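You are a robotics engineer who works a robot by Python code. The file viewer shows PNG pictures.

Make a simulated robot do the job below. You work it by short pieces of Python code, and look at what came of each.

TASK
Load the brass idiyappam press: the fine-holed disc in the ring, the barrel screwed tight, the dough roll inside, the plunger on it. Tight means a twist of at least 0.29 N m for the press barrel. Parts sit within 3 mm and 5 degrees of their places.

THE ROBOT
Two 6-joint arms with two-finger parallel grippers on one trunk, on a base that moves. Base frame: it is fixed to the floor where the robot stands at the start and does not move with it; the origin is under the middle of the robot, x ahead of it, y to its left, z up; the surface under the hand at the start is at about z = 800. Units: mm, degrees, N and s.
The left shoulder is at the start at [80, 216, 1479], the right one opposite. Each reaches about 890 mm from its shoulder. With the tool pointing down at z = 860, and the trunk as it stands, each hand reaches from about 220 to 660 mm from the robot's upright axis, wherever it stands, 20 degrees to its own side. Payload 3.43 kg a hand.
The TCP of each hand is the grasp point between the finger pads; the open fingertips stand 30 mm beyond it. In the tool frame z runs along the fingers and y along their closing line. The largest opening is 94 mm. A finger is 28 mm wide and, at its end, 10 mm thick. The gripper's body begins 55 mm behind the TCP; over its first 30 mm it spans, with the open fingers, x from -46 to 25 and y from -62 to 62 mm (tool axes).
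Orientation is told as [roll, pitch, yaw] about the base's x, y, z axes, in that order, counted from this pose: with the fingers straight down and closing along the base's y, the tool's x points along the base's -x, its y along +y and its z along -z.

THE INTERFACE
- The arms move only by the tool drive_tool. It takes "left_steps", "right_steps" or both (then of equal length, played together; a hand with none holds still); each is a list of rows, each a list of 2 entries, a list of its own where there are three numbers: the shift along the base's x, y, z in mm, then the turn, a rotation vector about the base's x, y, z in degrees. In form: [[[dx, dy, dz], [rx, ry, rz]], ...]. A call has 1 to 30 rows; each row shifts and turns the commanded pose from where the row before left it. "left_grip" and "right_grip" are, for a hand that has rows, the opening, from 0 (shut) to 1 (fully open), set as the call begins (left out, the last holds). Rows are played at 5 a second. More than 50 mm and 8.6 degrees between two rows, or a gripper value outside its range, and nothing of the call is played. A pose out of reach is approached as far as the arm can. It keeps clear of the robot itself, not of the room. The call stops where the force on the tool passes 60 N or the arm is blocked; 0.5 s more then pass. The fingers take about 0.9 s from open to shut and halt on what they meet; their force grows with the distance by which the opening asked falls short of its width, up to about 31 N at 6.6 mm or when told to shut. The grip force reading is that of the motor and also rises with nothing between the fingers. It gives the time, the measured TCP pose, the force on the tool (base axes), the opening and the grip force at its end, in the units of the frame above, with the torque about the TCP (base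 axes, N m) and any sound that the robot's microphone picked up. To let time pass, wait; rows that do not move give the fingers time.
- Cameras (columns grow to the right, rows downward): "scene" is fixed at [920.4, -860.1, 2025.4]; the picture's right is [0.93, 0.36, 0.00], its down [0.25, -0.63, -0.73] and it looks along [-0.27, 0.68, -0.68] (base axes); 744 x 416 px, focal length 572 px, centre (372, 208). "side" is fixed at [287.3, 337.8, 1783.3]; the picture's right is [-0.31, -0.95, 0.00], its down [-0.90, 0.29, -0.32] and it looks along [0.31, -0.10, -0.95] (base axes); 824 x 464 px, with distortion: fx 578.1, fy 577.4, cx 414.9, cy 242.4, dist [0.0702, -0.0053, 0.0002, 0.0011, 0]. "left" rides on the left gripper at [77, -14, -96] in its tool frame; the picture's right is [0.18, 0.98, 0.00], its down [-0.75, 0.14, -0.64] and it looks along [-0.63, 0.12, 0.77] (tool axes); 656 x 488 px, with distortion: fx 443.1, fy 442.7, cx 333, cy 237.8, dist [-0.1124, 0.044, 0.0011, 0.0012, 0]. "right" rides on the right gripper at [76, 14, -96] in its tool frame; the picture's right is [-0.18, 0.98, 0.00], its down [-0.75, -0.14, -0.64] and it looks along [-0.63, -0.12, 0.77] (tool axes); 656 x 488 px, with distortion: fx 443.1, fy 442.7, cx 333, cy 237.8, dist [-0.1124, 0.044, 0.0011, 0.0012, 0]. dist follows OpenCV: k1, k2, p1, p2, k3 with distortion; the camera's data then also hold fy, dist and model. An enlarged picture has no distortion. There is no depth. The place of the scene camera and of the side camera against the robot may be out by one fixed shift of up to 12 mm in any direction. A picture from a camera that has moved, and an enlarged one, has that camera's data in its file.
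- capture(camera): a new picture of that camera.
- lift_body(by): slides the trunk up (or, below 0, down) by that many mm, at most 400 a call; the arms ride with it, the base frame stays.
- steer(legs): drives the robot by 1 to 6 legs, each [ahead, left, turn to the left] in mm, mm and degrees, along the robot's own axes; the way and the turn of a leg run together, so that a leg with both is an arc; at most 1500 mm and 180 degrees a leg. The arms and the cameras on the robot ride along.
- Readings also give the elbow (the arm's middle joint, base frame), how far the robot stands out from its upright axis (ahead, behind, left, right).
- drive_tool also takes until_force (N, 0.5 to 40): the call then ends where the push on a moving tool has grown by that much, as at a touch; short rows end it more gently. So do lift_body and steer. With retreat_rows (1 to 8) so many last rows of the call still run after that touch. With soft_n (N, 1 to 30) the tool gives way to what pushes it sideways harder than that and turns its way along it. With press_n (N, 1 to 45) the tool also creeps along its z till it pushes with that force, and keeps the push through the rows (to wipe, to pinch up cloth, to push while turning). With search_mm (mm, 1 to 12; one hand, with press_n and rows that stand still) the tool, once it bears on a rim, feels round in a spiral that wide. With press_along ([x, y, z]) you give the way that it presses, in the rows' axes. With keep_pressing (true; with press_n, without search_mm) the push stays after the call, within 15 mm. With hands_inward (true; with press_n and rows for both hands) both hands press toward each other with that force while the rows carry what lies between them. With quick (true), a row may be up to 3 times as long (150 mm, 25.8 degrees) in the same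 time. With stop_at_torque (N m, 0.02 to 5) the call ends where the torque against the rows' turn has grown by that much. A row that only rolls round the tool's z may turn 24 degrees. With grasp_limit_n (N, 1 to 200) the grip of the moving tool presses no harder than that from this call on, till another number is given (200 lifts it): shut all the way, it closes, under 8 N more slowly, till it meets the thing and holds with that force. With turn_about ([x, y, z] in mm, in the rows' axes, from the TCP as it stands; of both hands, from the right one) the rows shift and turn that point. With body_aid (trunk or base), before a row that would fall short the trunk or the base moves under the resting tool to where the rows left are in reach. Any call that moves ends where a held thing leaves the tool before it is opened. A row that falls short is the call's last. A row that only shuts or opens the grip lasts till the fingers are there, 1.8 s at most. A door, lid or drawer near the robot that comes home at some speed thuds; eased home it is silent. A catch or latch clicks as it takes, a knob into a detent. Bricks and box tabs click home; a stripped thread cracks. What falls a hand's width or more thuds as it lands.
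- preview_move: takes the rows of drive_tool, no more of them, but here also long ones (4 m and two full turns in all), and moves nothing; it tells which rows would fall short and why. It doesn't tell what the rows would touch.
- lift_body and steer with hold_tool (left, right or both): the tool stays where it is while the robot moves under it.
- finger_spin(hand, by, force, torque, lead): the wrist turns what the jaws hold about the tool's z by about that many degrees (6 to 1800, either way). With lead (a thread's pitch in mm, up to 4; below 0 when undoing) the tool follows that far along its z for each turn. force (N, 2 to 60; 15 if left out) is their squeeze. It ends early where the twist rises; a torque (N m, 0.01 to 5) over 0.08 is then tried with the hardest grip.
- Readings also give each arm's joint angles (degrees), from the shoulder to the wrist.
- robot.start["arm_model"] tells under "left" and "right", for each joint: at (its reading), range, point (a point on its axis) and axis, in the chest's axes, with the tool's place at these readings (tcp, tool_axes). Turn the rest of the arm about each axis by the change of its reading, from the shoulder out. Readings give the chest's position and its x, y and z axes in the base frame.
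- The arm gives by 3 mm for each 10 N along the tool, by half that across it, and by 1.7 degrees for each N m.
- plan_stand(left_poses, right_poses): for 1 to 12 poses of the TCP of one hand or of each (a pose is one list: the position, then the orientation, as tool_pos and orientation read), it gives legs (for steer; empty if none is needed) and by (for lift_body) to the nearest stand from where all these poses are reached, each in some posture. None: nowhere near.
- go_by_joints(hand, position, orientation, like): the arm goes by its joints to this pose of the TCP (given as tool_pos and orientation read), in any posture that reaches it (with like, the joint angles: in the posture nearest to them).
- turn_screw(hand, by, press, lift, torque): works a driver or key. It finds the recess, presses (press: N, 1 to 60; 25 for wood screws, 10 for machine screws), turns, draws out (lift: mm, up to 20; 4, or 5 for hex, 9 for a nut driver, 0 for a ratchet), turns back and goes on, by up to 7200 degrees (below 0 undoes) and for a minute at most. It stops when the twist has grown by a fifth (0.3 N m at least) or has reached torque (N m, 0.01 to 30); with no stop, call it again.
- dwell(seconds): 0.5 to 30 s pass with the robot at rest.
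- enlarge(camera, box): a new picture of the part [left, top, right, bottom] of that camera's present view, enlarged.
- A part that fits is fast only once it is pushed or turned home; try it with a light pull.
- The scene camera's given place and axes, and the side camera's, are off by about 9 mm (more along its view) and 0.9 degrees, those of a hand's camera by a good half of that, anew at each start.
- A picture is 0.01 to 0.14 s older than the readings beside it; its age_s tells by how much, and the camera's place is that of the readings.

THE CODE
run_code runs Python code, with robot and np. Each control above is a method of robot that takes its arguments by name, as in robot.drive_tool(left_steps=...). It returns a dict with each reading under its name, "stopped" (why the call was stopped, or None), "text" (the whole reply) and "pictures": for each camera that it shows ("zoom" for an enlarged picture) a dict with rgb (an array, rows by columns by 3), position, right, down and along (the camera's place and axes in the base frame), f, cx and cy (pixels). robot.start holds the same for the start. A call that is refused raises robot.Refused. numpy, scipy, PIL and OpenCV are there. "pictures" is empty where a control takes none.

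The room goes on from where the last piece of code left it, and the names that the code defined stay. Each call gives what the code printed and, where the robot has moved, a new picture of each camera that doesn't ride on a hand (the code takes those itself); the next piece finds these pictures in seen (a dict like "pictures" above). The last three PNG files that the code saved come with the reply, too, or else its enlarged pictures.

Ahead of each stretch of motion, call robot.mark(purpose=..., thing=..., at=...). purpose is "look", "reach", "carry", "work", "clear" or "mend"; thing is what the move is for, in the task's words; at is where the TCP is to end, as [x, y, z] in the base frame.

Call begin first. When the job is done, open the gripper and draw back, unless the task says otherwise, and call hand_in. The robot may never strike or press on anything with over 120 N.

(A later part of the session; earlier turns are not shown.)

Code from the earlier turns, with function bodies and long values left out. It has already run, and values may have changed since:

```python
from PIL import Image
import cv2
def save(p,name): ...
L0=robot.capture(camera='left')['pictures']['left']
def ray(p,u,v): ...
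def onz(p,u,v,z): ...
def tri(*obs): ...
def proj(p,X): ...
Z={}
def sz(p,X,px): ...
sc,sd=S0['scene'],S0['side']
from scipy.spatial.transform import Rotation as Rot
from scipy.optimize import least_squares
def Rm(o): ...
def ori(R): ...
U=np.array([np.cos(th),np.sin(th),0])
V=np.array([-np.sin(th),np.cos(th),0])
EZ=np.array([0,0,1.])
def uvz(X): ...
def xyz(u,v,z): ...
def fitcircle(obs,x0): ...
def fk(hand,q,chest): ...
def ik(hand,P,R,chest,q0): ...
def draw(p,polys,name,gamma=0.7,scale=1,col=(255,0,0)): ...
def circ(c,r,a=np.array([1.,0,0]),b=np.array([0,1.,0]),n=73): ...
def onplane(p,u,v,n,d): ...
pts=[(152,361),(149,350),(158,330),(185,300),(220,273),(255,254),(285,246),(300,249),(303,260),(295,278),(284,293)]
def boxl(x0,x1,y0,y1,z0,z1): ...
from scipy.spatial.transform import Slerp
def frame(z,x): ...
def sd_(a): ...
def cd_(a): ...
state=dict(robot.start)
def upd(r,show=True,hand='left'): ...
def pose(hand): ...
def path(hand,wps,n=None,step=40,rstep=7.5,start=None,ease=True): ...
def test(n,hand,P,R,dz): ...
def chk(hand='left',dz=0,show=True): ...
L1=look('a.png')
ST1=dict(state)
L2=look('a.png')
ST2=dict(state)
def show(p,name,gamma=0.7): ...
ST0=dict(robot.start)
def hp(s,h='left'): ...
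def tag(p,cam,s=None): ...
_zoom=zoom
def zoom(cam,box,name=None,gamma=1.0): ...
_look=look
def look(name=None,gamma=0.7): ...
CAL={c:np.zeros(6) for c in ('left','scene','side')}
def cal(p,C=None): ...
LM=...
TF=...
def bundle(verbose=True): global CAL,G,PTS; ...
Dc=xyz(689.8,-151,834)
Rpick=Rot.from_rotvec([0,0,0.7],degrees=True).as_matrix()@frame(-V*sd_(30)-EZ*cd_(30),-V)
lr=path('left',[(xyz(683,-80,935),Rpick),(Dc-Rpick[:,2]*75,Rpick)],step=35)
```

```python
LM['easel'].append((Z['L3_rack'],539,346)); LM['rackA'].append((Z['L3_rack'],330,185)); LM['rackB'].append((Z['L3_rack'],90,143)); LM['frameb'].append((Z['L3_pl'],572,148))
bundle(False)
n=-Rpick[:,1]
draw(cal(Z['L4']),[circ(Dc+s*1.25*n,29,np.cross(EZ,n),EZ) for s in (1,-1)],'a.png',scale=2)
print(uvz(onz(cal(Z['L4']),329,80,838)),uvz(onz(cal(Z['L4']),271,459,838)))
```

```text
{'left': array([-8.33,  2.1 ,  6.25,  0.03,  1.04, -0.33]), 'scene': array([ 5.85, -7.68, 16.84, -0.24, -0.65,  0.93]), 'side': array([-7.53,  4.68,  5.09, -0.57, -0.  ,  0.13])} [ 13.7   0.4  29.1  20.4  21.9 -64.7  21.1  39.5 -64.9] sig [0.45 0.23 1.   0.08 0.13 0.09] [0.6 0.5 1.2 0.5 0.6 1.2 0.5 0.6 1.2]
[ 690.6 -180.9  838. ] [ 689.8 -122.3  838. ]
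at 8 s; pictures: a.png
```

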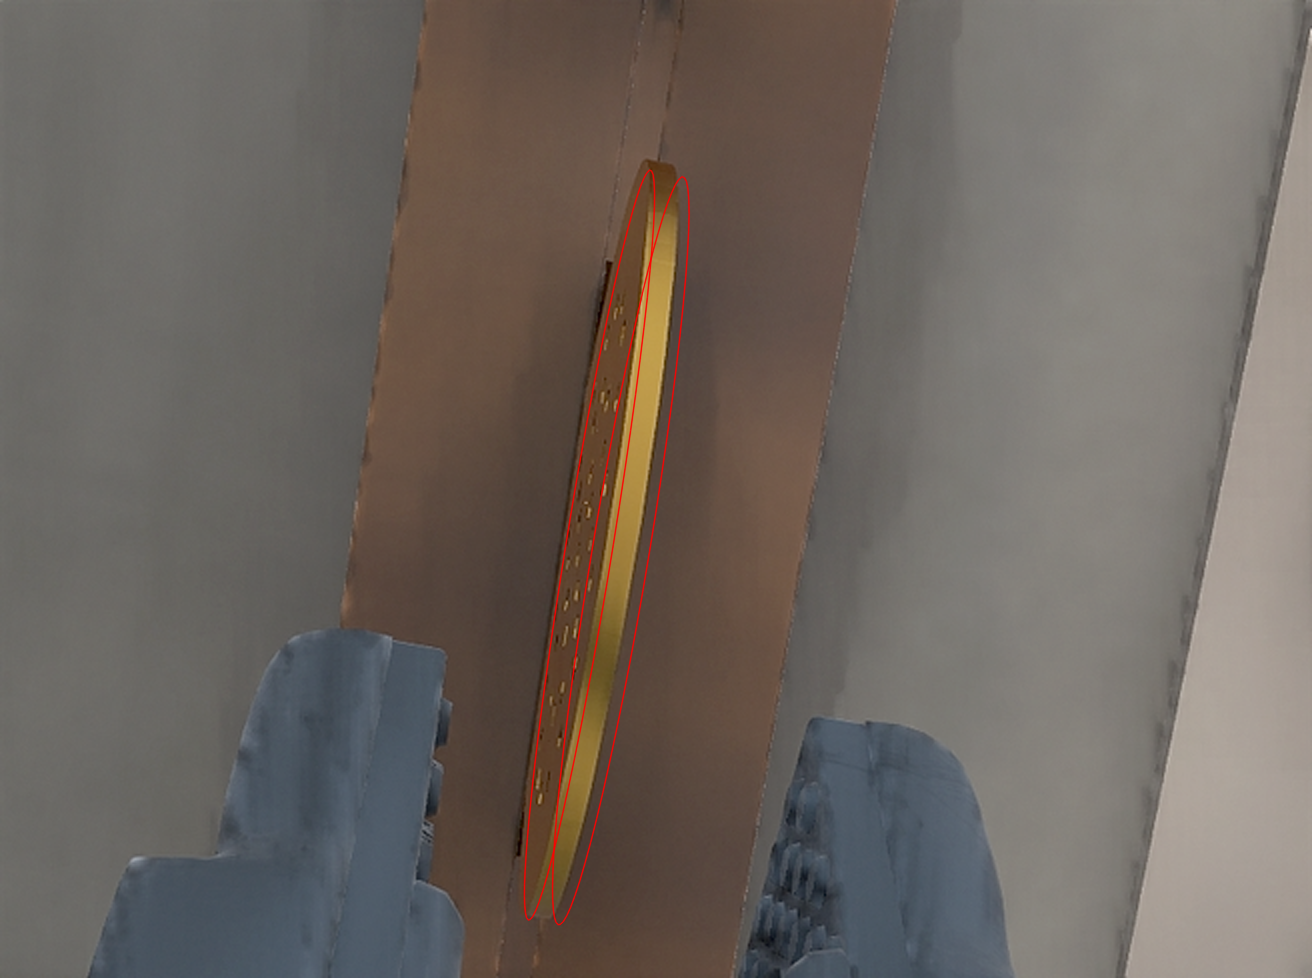

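```python
def brief(r,h='left'):
    upd(r,False); P,R=pose(h)
    print('t',r['clock'],'stop',r['stopped'],'P',P,'uvz',uvz(P),'ori',r[h+'_orientation'],'F',r[h+'_force'],'T',r[h+'_ft_torque'],'open',r[h+'_opening'],'gf',r[h+'_finger_force'],'q',r[h+'_joint angles'])
    known=('clock','left_','right_','trunk travel','robot x','stands out','chest','left joints','right joints')
    for l in r['text'].split('\n'):
        if not l.startswith(known): print('  >>',l)
    return r
Dc=xyz(690.3,-151.6,834.5)
lr=path('left',[(Dc-Rpick[:,2]*47,Rpick)],n=3)
r=brief(robot.drive_tool(left_steps=lr))
ZERO=[[0,0,0],[0,0,0]]
r=brief(robot.drive_tool(left_steps=[ZERO],left_grip=0))
L5=look(); ST5=dict(state); Z['L5']=zoom('left',[210,0,470,193],'a.png',0.7)
```

```text
t 9.3 stop None P [702.4  19.2 873.5] uvz [ 691.  -127.3  873.5] ori [0.0, 30.0, 102.5] F [0.3, -0.4, 0.0] T [-0.01, 0.04, 0.0] open 21.4 gf 0.0 q [-9.2, 47.8, 0.0, 36.8, 28.7, -74.5, 106.4]
t 10.1 stop None P [702.4  19.2 873.4] uvz [ 691.  -127.3  873.4] ori [-0.1, 30.0, 103.0] F [0.3, -0.2, -0.4] T [0.0, -0.01, 0.0] open 0.9 gf 31.3 q [-9.2, 47.5, 0.0, 37.3, 28.6, -74.5, 107.0]
at 10 s; pictures: scene, side, a.png
```

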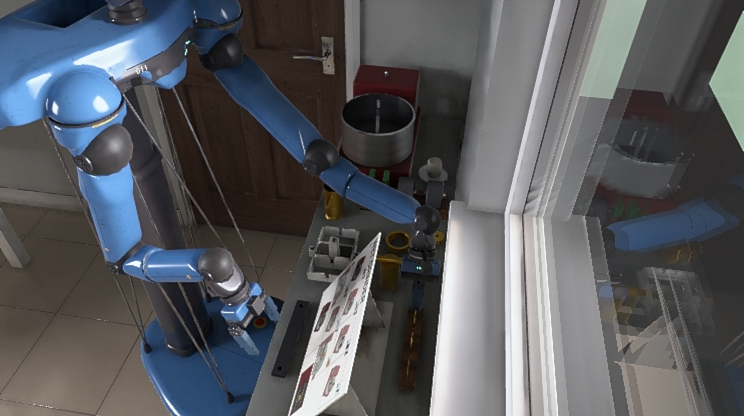

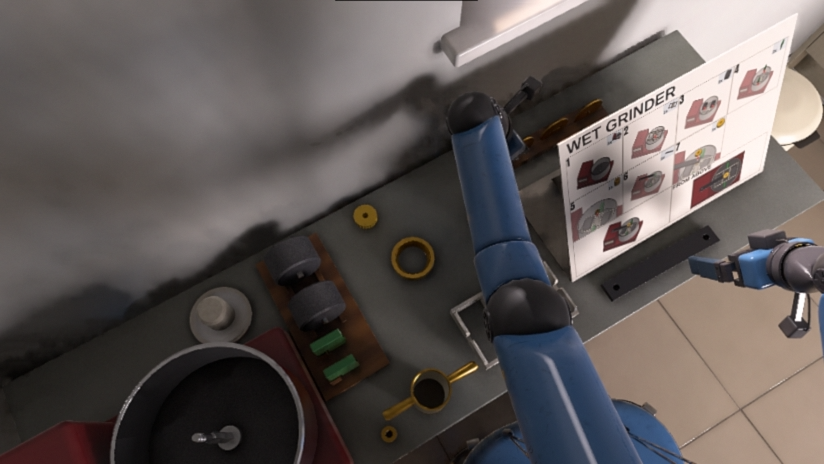

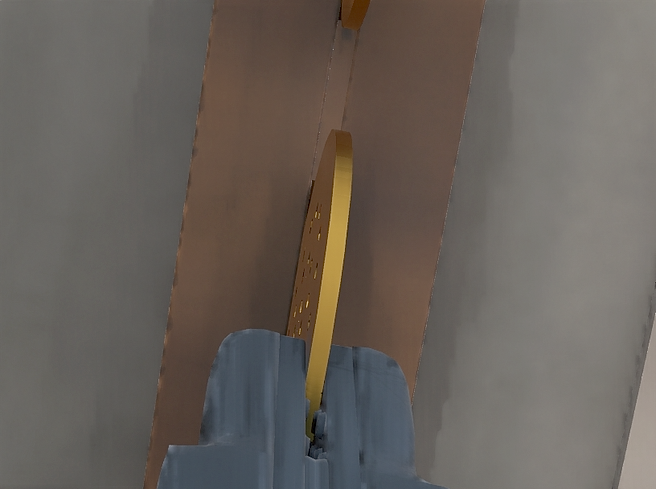

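```python
from scipy.ndimage import map_coordinates, gaussian_filter
def edges(p,curve,w=5,sig=0.8,thr=2.0,mask=None):
    im=np.stack([gaussian_filter(255*(p['rgb'][...,k]/255.)**.7,sig) for k in range(3)],-1)
    q=proj(p,curve); t=np.gradient(q,axis=0); nn=np.stack([t[:,1],-t[:,0]],1); nn/=np.linalg.norm(nn,axis=1)[:,None]
    s=np.arange(-w,w+.01,.25); out=[]
    for i in range(len(q)):
        if mask is not None and not mask[i]: continue
        xy=q[i]+s[:,None]*nn[i]
        if xy.min()<1 or xy[:,0].max()>im.shape[1]-2 or xy[:,1].max()>im.shape[0]-2: continue
        v=np.stack([map_coordinates(im[...,k],[xy[:,1],xy[:,0]],order=1) for k in range(3)],1)
        g=gaussian_filter(np.linalg.norm(np.gradient(v,axis=0)*4,axis=1),2); j=g.argmax()
        if g[j]>thr and 1<j<len(s)-2: out.append(xy[j])
    return np.array(out)
def fit_h(p,c,r,z,w=6,it=3,arc=None,thr=2.0):
    c=np.array(c[:2],float)
    for k in range(it):
        a=np.linspace(0,360,145); m=None if arc is None else np.any([((a-a0)%360)<=((a1-a0)%360) for a0,a1 in arc],axis=0)
        E=edges(p,circ([*c,z],r,n=145),w=max(w/(k+1),2.5),mask=m,thr=thr); Q=np.array([onz(p,*e,z) for e in E])
        s=least_squares(lambda x:np.hypot(Q[:,0]-x[0],Q[:,1]-x[1])-x[2],[*c,r],loss='soft_l1',f_scale=.15); c=s.x[:2]; r=s.x[2]
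    return np.round([*c,r],2),round(float(np.median(np.abs(s.fun))),2),len(E)
print(PTS['ring'],PTS['barrel'],PTS['dough'],PTS['easel'])
zt=PTS['ring'][2]
for k,nm in (('L1_ring','a.png'),('sd_ring','b.png'),('sc_ring','c.png')):
    p=cal(Z[k]); f=fit_h(p,PTS['ring'],37.2,zt,w=8); print(k,'outer',f); c=f[0][:2]
    draw(p,[circ([*c,zt],37.2),circ([*c,zt],31.2),circ([*c,zt-1.2],30),circ([*c,zt-15],25.3)],nm,scale=2,gamma=.6)
print('barrel',fit_h(cal(Z['sd_barrel2']),PTS['barrel'],30,PTS['barrel'][2]))
```

```text
[569.38290766 244.52508636 815.95612085] [339.88625388 290.17220675 912.29367549] [570.6270658  586.69773899 861.7110786 ] [634.00468989  33.28248975 801.98503887]
L1_ring outer (array([570.82, 244.7 ,  37.82]), 0.17, 142)
sd_ring outer (array([570.39, 244.52,  37.92]), 0.17, 141)
sc_ring outer (array([569.95, 244.9 ,  37.83]), 0.13, 144)
barrel (array([339.9 , 290.  ,  29.98]), 0.03, 142)
at 10 s; pictures: a.png, b.png, c.png
```

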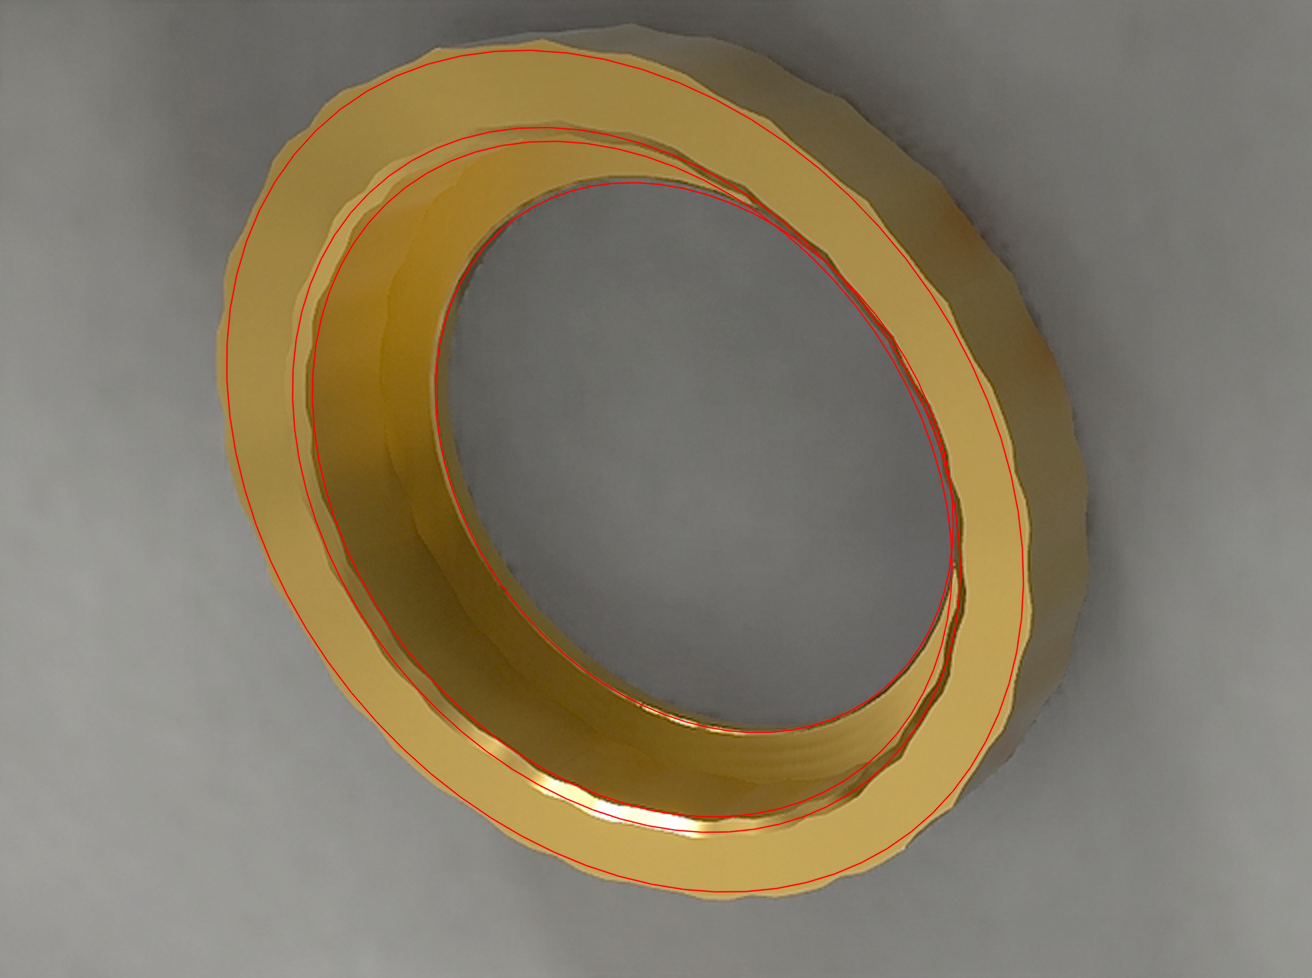

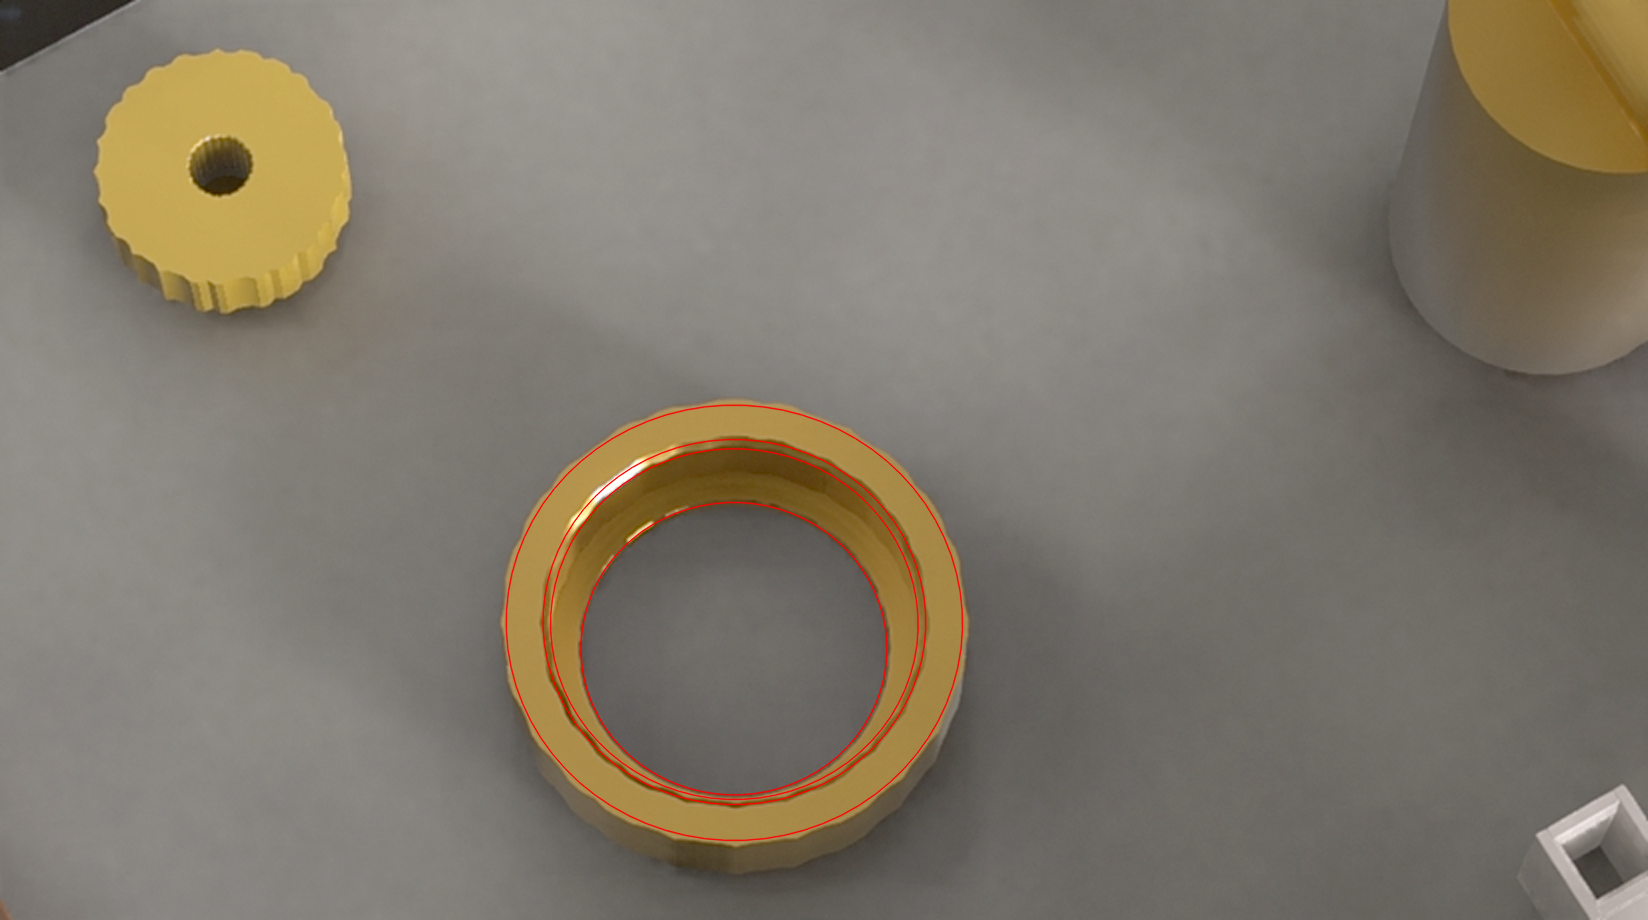

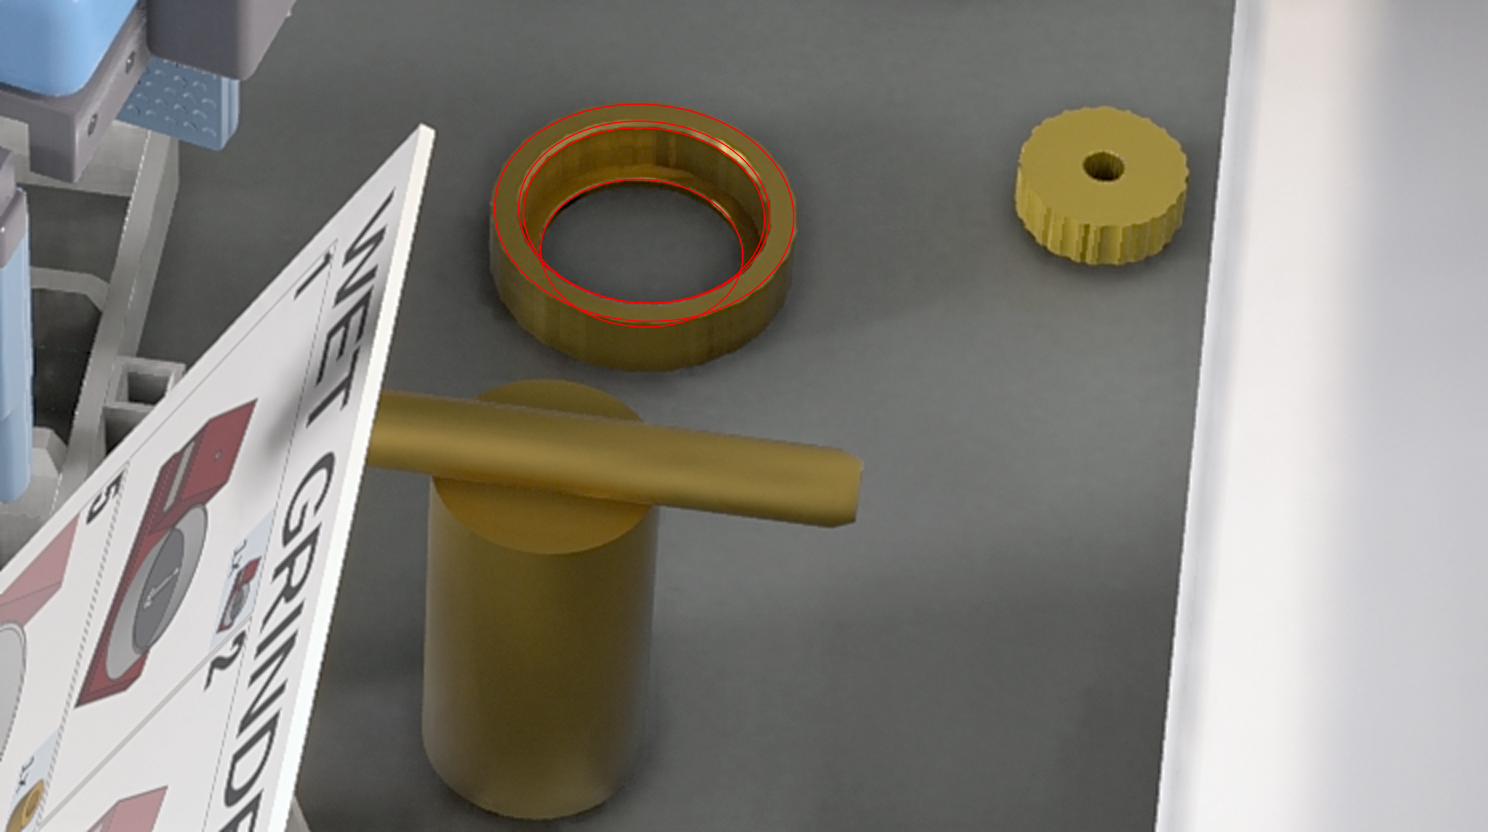

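```python
def sbox(Q,lo,hi):
    lo=np.array(lo,float);hi=np.array(hi,float); d=np.abs(Q-(lo+hi)/2)-(hi-lo)/2
    return np.linalg.norm(np.maximum(d,0),axis=1)+np.minimum(d.max(1),0)
def scyl(X,c,r,z1):
    a=np.hypot(X[:,0]-c[0],X[:,1]-c[1])-r; b=X[:,2]-z1
    return np.hypot(np.maximum(a,0),np.maximum(b,0))+np.minimum(np.maximum(a,b),0)
def sboard(Q):
    a=np.array([440,800.]);b=np.array([587,1062.]);d=(b-a)/np.linalg.norm(b-a);w=Q[:,[0,2]]-a
    return sbox(np.stack([w@d,Q[:,1],w@np.array([-d[1],d[0]])],1),[0,-540,-5],[301,-97,3])
OBS=dict(counter=lambda X,Q:sbox(Q,[330,-700,760],[770,900,799]),wall=lambda X,Q:780-Q[:,0],sill=lambda X,Q:sbox(Q,[740,-900,1080],[900,-22,1124]),
 board=lambda X,Q:sboard(Q),frame=lambda X,Q:sbox(Q,[365,-68,790],[512,110,838]),post=lambda X,Q:sbox(Q,[420,0,790],[460,40,905]),
 plunger=lambda X,Q:np.minimum(scyl(X,xyz(605,-34,0),26,895),sbox(Q,[533,-44,890],[678,-24,911])),
 barrel=lambda X,Q:np.minimum(scyl(X,[340,290],30,913),sbox(Q,[380,132,885],[407,296,908])),
 stones=lambda X,Q:sbox(Q,[565,270,790],[715,365,900]),tray=lambda X,Q:sbox(Q,[465,245,790],[725,385,812]),green=lambda X,Q:sbox(Q,[480,280,790],[550,360,890]),
 pot=lambda X,Q:scyl(X,[369,586],122,1000),grbase=lambda X,Q:sbox(Q,[350,385,790],[612,800,870]),knob=lambda X,Q:scyl(X,[671,303],22,819),
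 rack=lambda X,Q:sbox(Q,[669,-340,790],[710,-112,815]),discs=lambda X,Q:sbox(Q,[687,-330,790],[694,-193,864]))
def grid(x,y,z): return np.array([[a,b,c,0] for a in x for b in y for c in z],float)
def handpts(o):
    h=o/2
    return np.vstack([grid([-14,0,14],[-h-10,-h,h,h+10],[30,20,10]),grid([-14,14],[-h-16,-h,h,h+16],[10,-10,-30,-55]),grid([-25,0,25],np.linspace(-max(54,h+16),max(54,h+16),7),[-55,-70]),grid([-25,0,25],np.linspace(-54,54,7),[-85,-100,-118]),grid([-48],[-22,0,22],[-70,-95,-120]),[[75,-12,-103,24],[55,-8,-120,14],[0,0,-135,40],[0,0,-170,34],[0,0,-205,40]]])
def clear(o,held=None,skip=(),dz=0,lim=45):
    Ps,Rs=path.last; q=np.array(state['left_joint angles']); c=np.array(state['chest position'])+[0,0,dz]; best={}; qs=[]; we=0
    for i,(P,R) in enumerate(zip(Ps,Rs)):
        q,e=ik('left',P,R,c,q); qs.append(q); we=max(we,e); J=fk('left',q,c)[2]
        H=handpts(o); parts={'hand':(P+H[:,:3]@R.T,H[:,3]),'arm':(np.vstack([np.linspace(J[3],J[4],4),np.linspace(J[4],J[5],8)]),np.r_[np.full(4,55),np.linspace(50,38,8)])}
        if held is not None: parts['held']=(P+held@R.T,0)
        for pn,(X,rad) in parts.items():
            Q=np.stack([X@U,X@V,X[:,2]],1)
            for n,f in OBS.items():
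                if n in skip: continue
                d=float((f(X,Q)-rad).min())
                if d<best.get((pn,n),(lim,0))[0]: best[(pn,n)]=(round(d),i)
    qs=np.array(qs); print('rows',len(Ps)-1,'ikerr',round(we,1),'qmin',qs.min(0).round(),'qmax',qs.max(0).round()); print(best)
P,R=pose('left'); dl=R.T@(Dc-P); print('disc in tool',dl)
RING=np.array([570.4,244.7,816.])
tt=43; A=np.array([1.,0,0])
Rplace=frame(A*cd_(tt)-EZ*sd_(tt),[0,-1,0])
Dput=RING+A*6.3+EZ*(-15+29.1*sd_(tt)+cd_(tt))
sl=Slerp([0,1],Rot.from_matrix([R,Rplace]))
def at(C,R,l): return (np.array(C)-R@l,R)
lw=[(P+[0,0,22],R),at(xyz(672,-118,930),sl(.12).as_matrix(),dl),at(xyz(645,-35,965),sl(.42).as_matrix(),dl),at(xyz(622,70,930),sl(.78).as_matrix(),dl),at(Dput+[-8,0,38],Rplace,dl)]
lr=path('left',lw,step=38)
held=circ(dl,29.2,np.array([1.,0,0]),EZ,25)
clear(2,held); print(np.round([r[0] for r in lr[:3]],1))
print(robot.preview_move(left_steps=lr)['text'])
```

```text
disc in tool [ 1.61744616  1.24753906 45.84957639]
rows 12 ikerr 0.0 qmin [  -9.   -7.    0.   36.    5. -102.   84.] qmax [  6.  48.   0. 118.  29. -61. 115.]
{('hand', 'counter'): (41, 0), ('hand', 'wall'): (35, 0), ('hand', 'sill'): (12, 1), ('hand', 'plunger'): (7, 0), ('hand', 'rack'): (25, 0), ('hand', 'discs'): (39, 0), ('arm', 'sill'): (14, 1), ('held', 'counter'): (6, 0), ('held', 'rack'): (-10, 0), ('held', 'discs'): (12, 0), ('hand', 'board'): (25, 4), ('held', 'plunger'): (25, 5)}
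[[  0.    0.   18.4]
 [ -6.4   5.5  36.3]
 [-15.6  14.4  32.6]]
every row is in reach
at 10 s; pictures: scene, side
```

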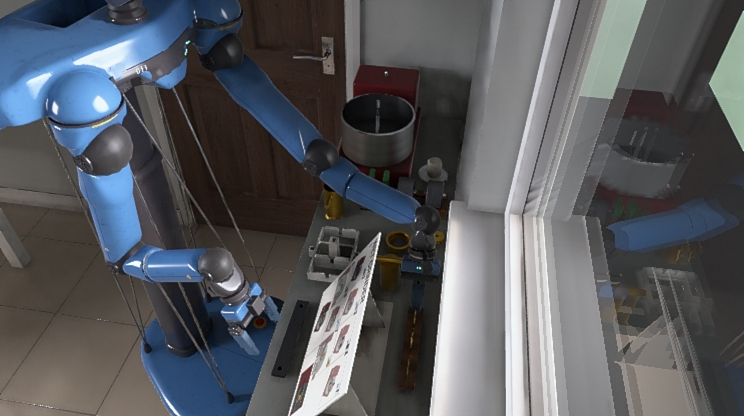

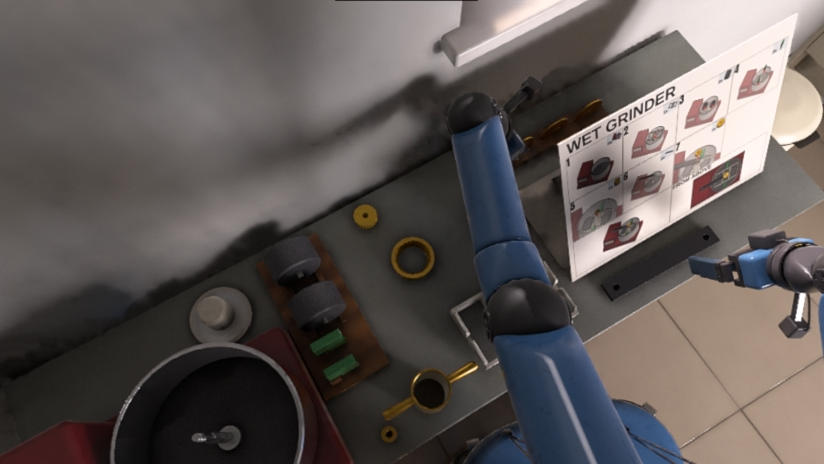

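```python
lr=[[[0,0,7],[0,0,0]],[[0,0,15],[0,0,0]]]+path('left',lw[1:],step=36,start=lw[0])
clear(2,held)
robot.mark(purpose='carry',thing='fine-holed disc',at=at(Dput,Rplace,dl)[0].round().tolist())
r=brief(robot.drive_tool(left_steps=lr))
L6=look(); ST6=dict(state); Z['L6']=zoom('left',[240,0,560,238],'a.png',0.7)
Z['sd6']=zoom('side',[345,220,482,297],'b.png',0.7); Z['sc6']=zoom('scene',[330,195,454,265],'c.png',0.6)
```

```text
rows 12 ikerr 0.0 qmin [  -9.   -7.    0.   43.    5. -101.   84.] qmax [  6.  47.   0. 118.  28. -61. 115.]
{('hand', 'wall'): (35, 0), ('hand', 'sill'): (12, 0), ('hand', 'plunger'): (22, 0), ('hand', 'discs'): (41, 0), ('arm', 'sill'): (14, 0), ('held', 'counter'): (28, 0), ('held', 'rack'): (12, 0), ('held', 'discs'): (12, 0), ('hand', 'board'): (24, 3), ('held', 'plunger'): (25, 5)}
t 13.3 stop None P [534.8 245.7 893.1] uvz [574.2 129.1 893.1] ori [-47.0, -0.2, 89.8] F [0.2, -0.3, -1.0] T [0.0, 0.01, 0.01] open 0.9 gf 30.4 q [5.6, -7.0, 0.0, 115.3, 4.6, -61.6, 83.7]
at 13 s; pictures: scene, side, a.png, b.png, c.png
```

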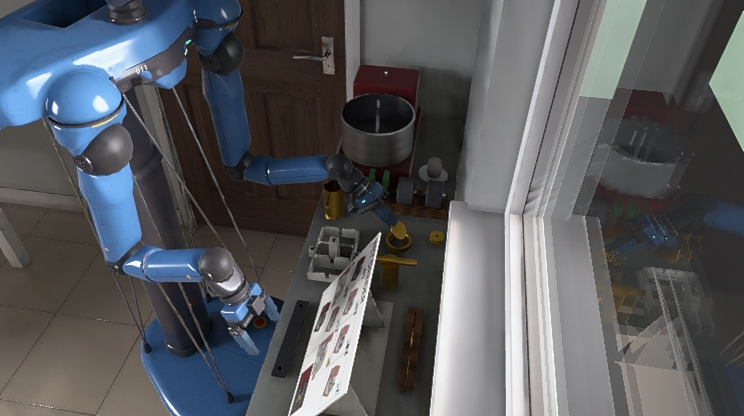

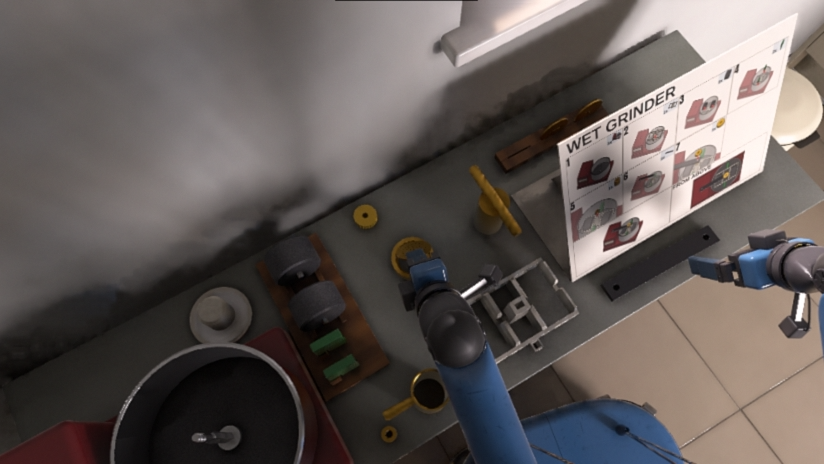

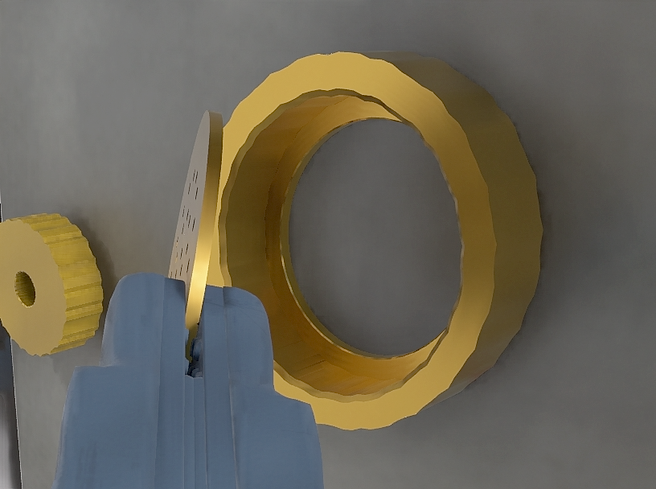

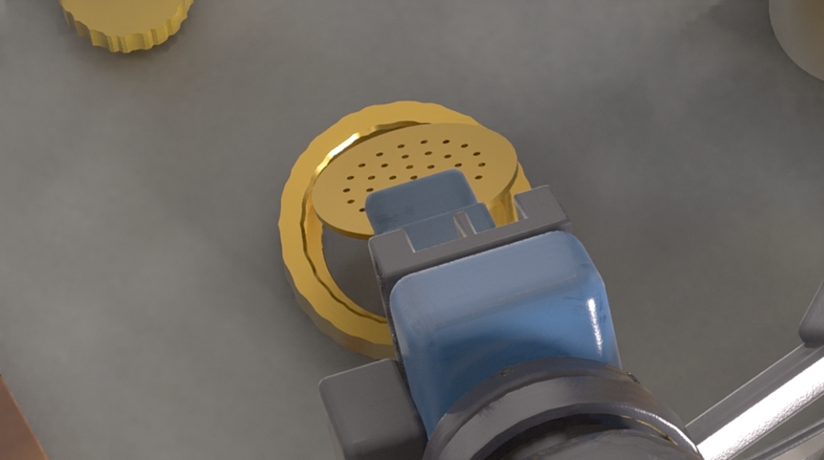

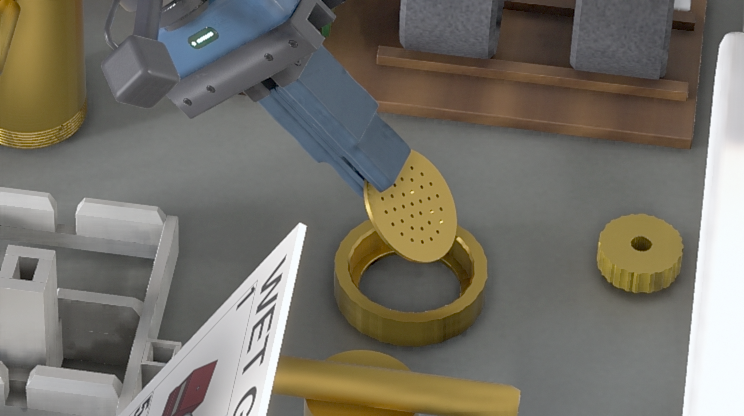

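```python
P,R=pose('left')
Xd,e=tri((cal(Z['sd6']),414.5,177.5),(cal(Z['sc6']),412,203)); print(Xd,e,'in tool',R.T@(Xd-P))
def fit2(ps,c,r,arcs=(None,None),w=6):
    obs=[]
    for p,a in zip(ps,arcs):
        f=fit_h(p,c,r,c[2],arc=a,w=w); print('   ',f); obs.append((p,*proj(p,[f[0][0],f[0][1],c[2]])[0]))
    return tri(*obs)
print('ring fixed cams',fit2([cal(Z['sd_ring']),cal(Z['sc_ring'])],RING,37.9))
print('ring hand',[fit_h(cal(Z['L6']),RING,37.9,z,w=8,arc=[(150,330)]) for z in (815,816,817)])
for k,nm in (('L6','a.png'),('sd6','b.png'),('sc6','c.png')):
    draw(cal(Z[k]),[circ(Xd,29.1,R[:,0],R[:,2]),circ(RING,37.9),circ(RING-[0,0,15],25.5)],nm,scale=1.5)
```

```text
[569.  243.2 861.4] [0.3, 0.3] in tool [ 2.49124364 -0.15245971 46.63207545]
    (array([570.38, 244.52,  37.91]), 0.17, 143)
    (array([569.96, 244.85,  37.83]), 0.16, 143)
ring fixed cams (array([570.1, 244.5, 816.4]), [0.1, 0.1])
ring hand [(array([572.31, 247.69,  39.58]), 0.1, 18), (array([571.94, 248.  ,  39.71]), 0.12, 20), (array([571.8 , 247.74,  39.26]), 0.17, 25)]
at 13 s; pictures: a.png, b.png, c.png
```

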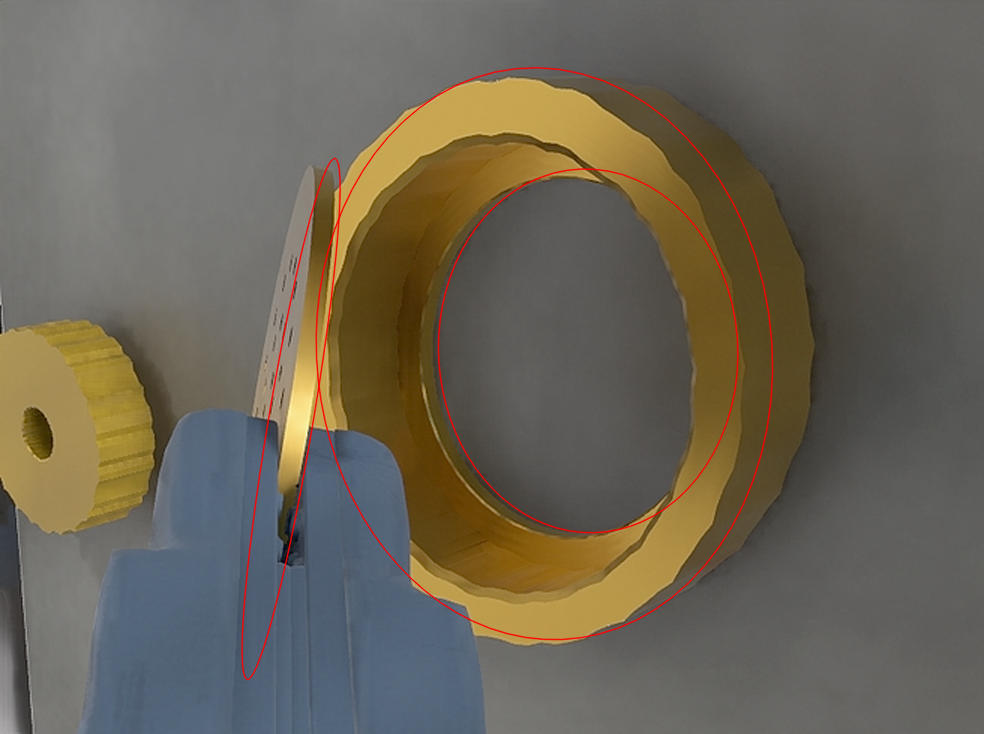

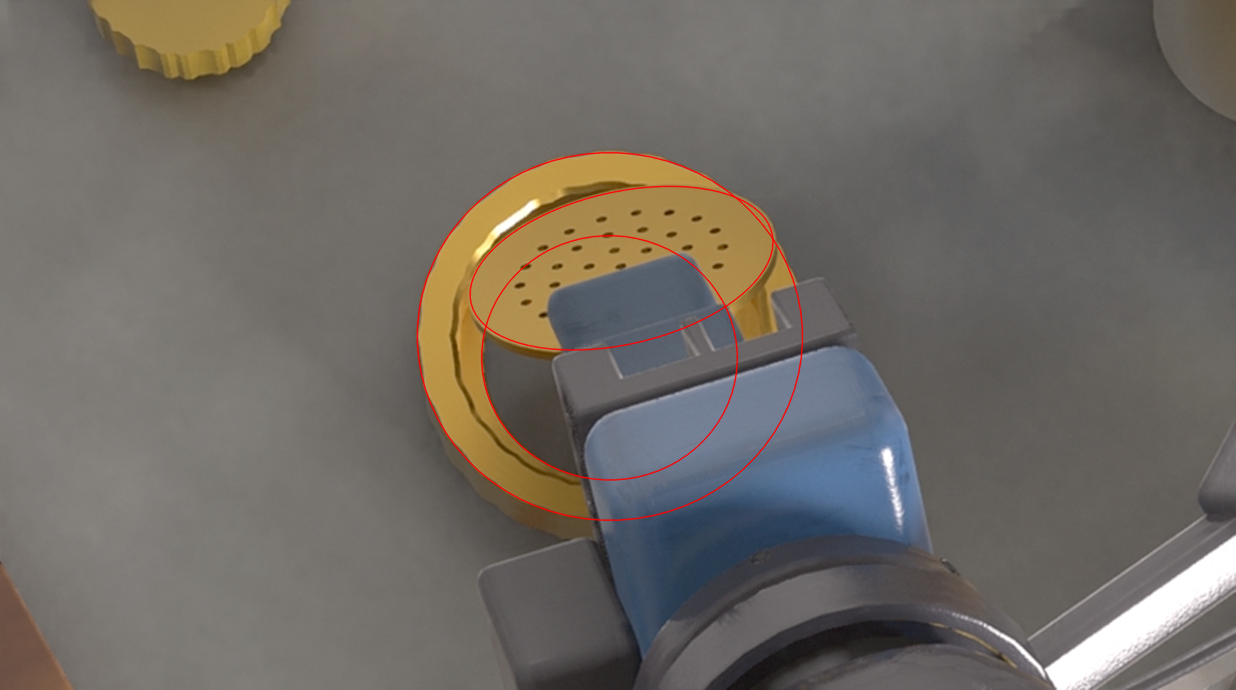

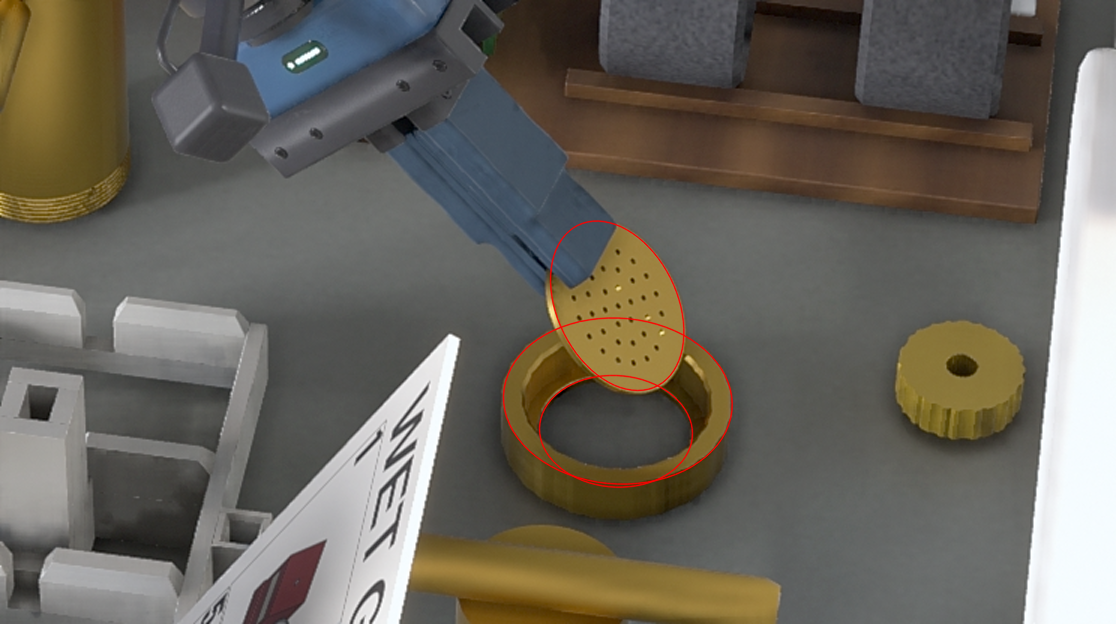

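```python
print({k:(v if k not in('rgb','hp') else None) for k,v in Z['L6'].items()}); print({k:(v if k not in('rgb','hp') else None) for k,v in L6.items()})
draw(cal(L6),[circ(Xd,29.1,R[:,0],R[:,2]),circ(RING,37.9),circ(RING-[0,0,15],25.5),circ(PTS['knob'],5)],'a.png',scale=2)
# warp the plain picture into the zoom's geometry
def warp(src,dst):
    h,w=dst['rgb'].shape[:2]; uu,vv=np.meshgrid(np.arange(w),np.arange(h))
    d=((uu-dst['cx'])/dst['f'])[...,None]*dst['right']+((vv-dst['cy'])/dst['f'])[...,None]*dst['down']+dst['along']
    q=proj(src,src['position']+100*d.reshape(-1,3)).reshape(h,w,2).astype(np.float32)
    return cv2.remap(src['rgb'],q[...,0],q[...,1],cv2.INTER_CUBIC)
wz=warp(L6,Z['L6']); Image.fromarray((wz//2+Z['L6']['rgb']//2)).save('b.png')
```

```text
{'position': array([473.7, 169.6, 970.4]), 'right': array([-0.6711, -0.1787, -0.7195]), 'down': array([-0.5635,  0.7535,  0.3385]), 'along': array([ 0.4817,  0.6326, -0.6064]), 'f': 860.4, 'cx': 189.5, 'cy': 488.4, 'age_s': 0.025, 'rgb': None, 'cam': 'left', 'hp': None}
{'position': array([473.7, 169.6, 970.4]), 'right': array([-0.6711, -0.1787, -0.7195]), 'down': array([-0.5635,  0.7535,  0.3385]), 'along': array([ 0.4817,  0.6326, -0.6064]), 'f': 443.1, 'cx': 333.0, 'cy': 237.8, 'fy': 442.7, 'dist': array([-0.1124,  0.044 ,  0.0011,  0.0012,  0.    ]), 'model': 'radial', 'age_s': 0.025, 'rgb': None, 'cam': 'left', 'hp': None}
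at 13 s; pictures: a.png, b.png
```

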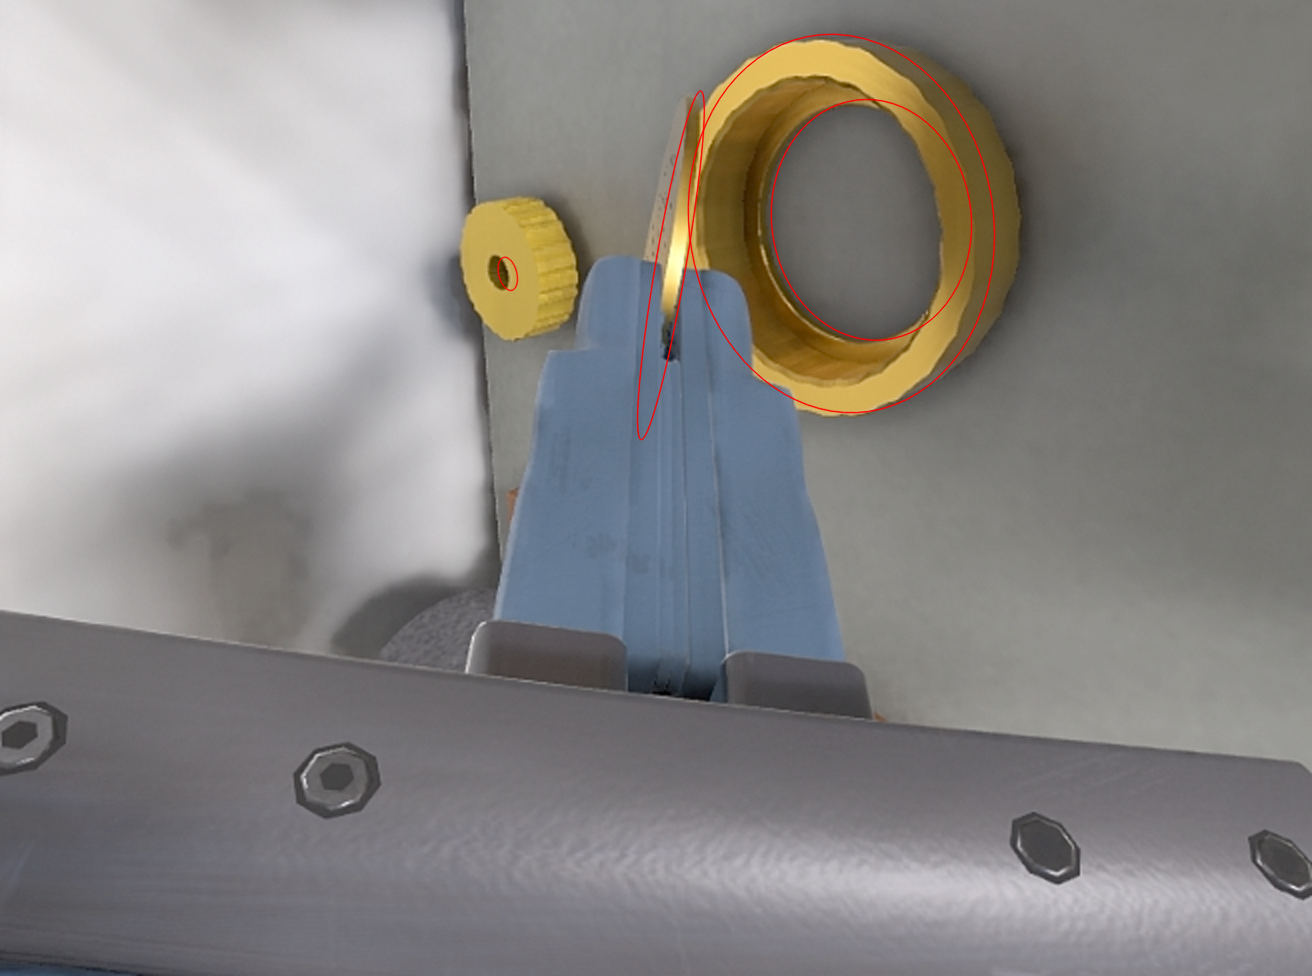

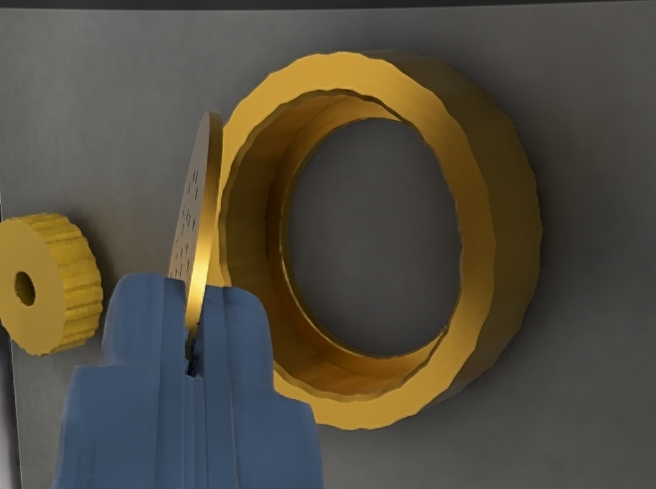

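```python
def lin(d,n): return [[(np.array(d,float)/n).tolist(),[0,0,0]] for _ in range(n)]
lr=lin([3.3,1.3,-26],3)+lin([4.3,0,-12.4],4)
r=brief(robot.drive_tool(left_steps=lr,until_force=3))
L7=look(); ST7=dict(state); Z['L7']=zoom('left',[180,0,500,238],'a.png',0.7)
Z['sd7']=zoom('side',[345,220,482,297],'b.png',0.7); Z['sc7']=zoom('scene',[330,195,454,265],'c.png',0.6)
```

```text
t 15.9 stop stopped in row 7 (left hand): the force on the tool changed by as much as was asked; the commanded pose now lies on the row's line, as far along as the tool got P [543.9 246.6 855.3] uvz [583.3 128.1 855.3] ori [-46.8, -0.2, 89.9] F [-0.8, -0.6, -0.4] T [-0.01, 0.0, -0.02] open 0.9 gf 30.8 q [5.6, -6.5, 0.0, 107.8, 4.9, -54.7, 83.1]
  >> stopped in row 7 (left hand): the force on the tool changed by as much as was asked; the commanded pose now lies on the row's line, as far along as the tool got
at 16 s; pictures: scene, side, a.png, b.png, c.png
```

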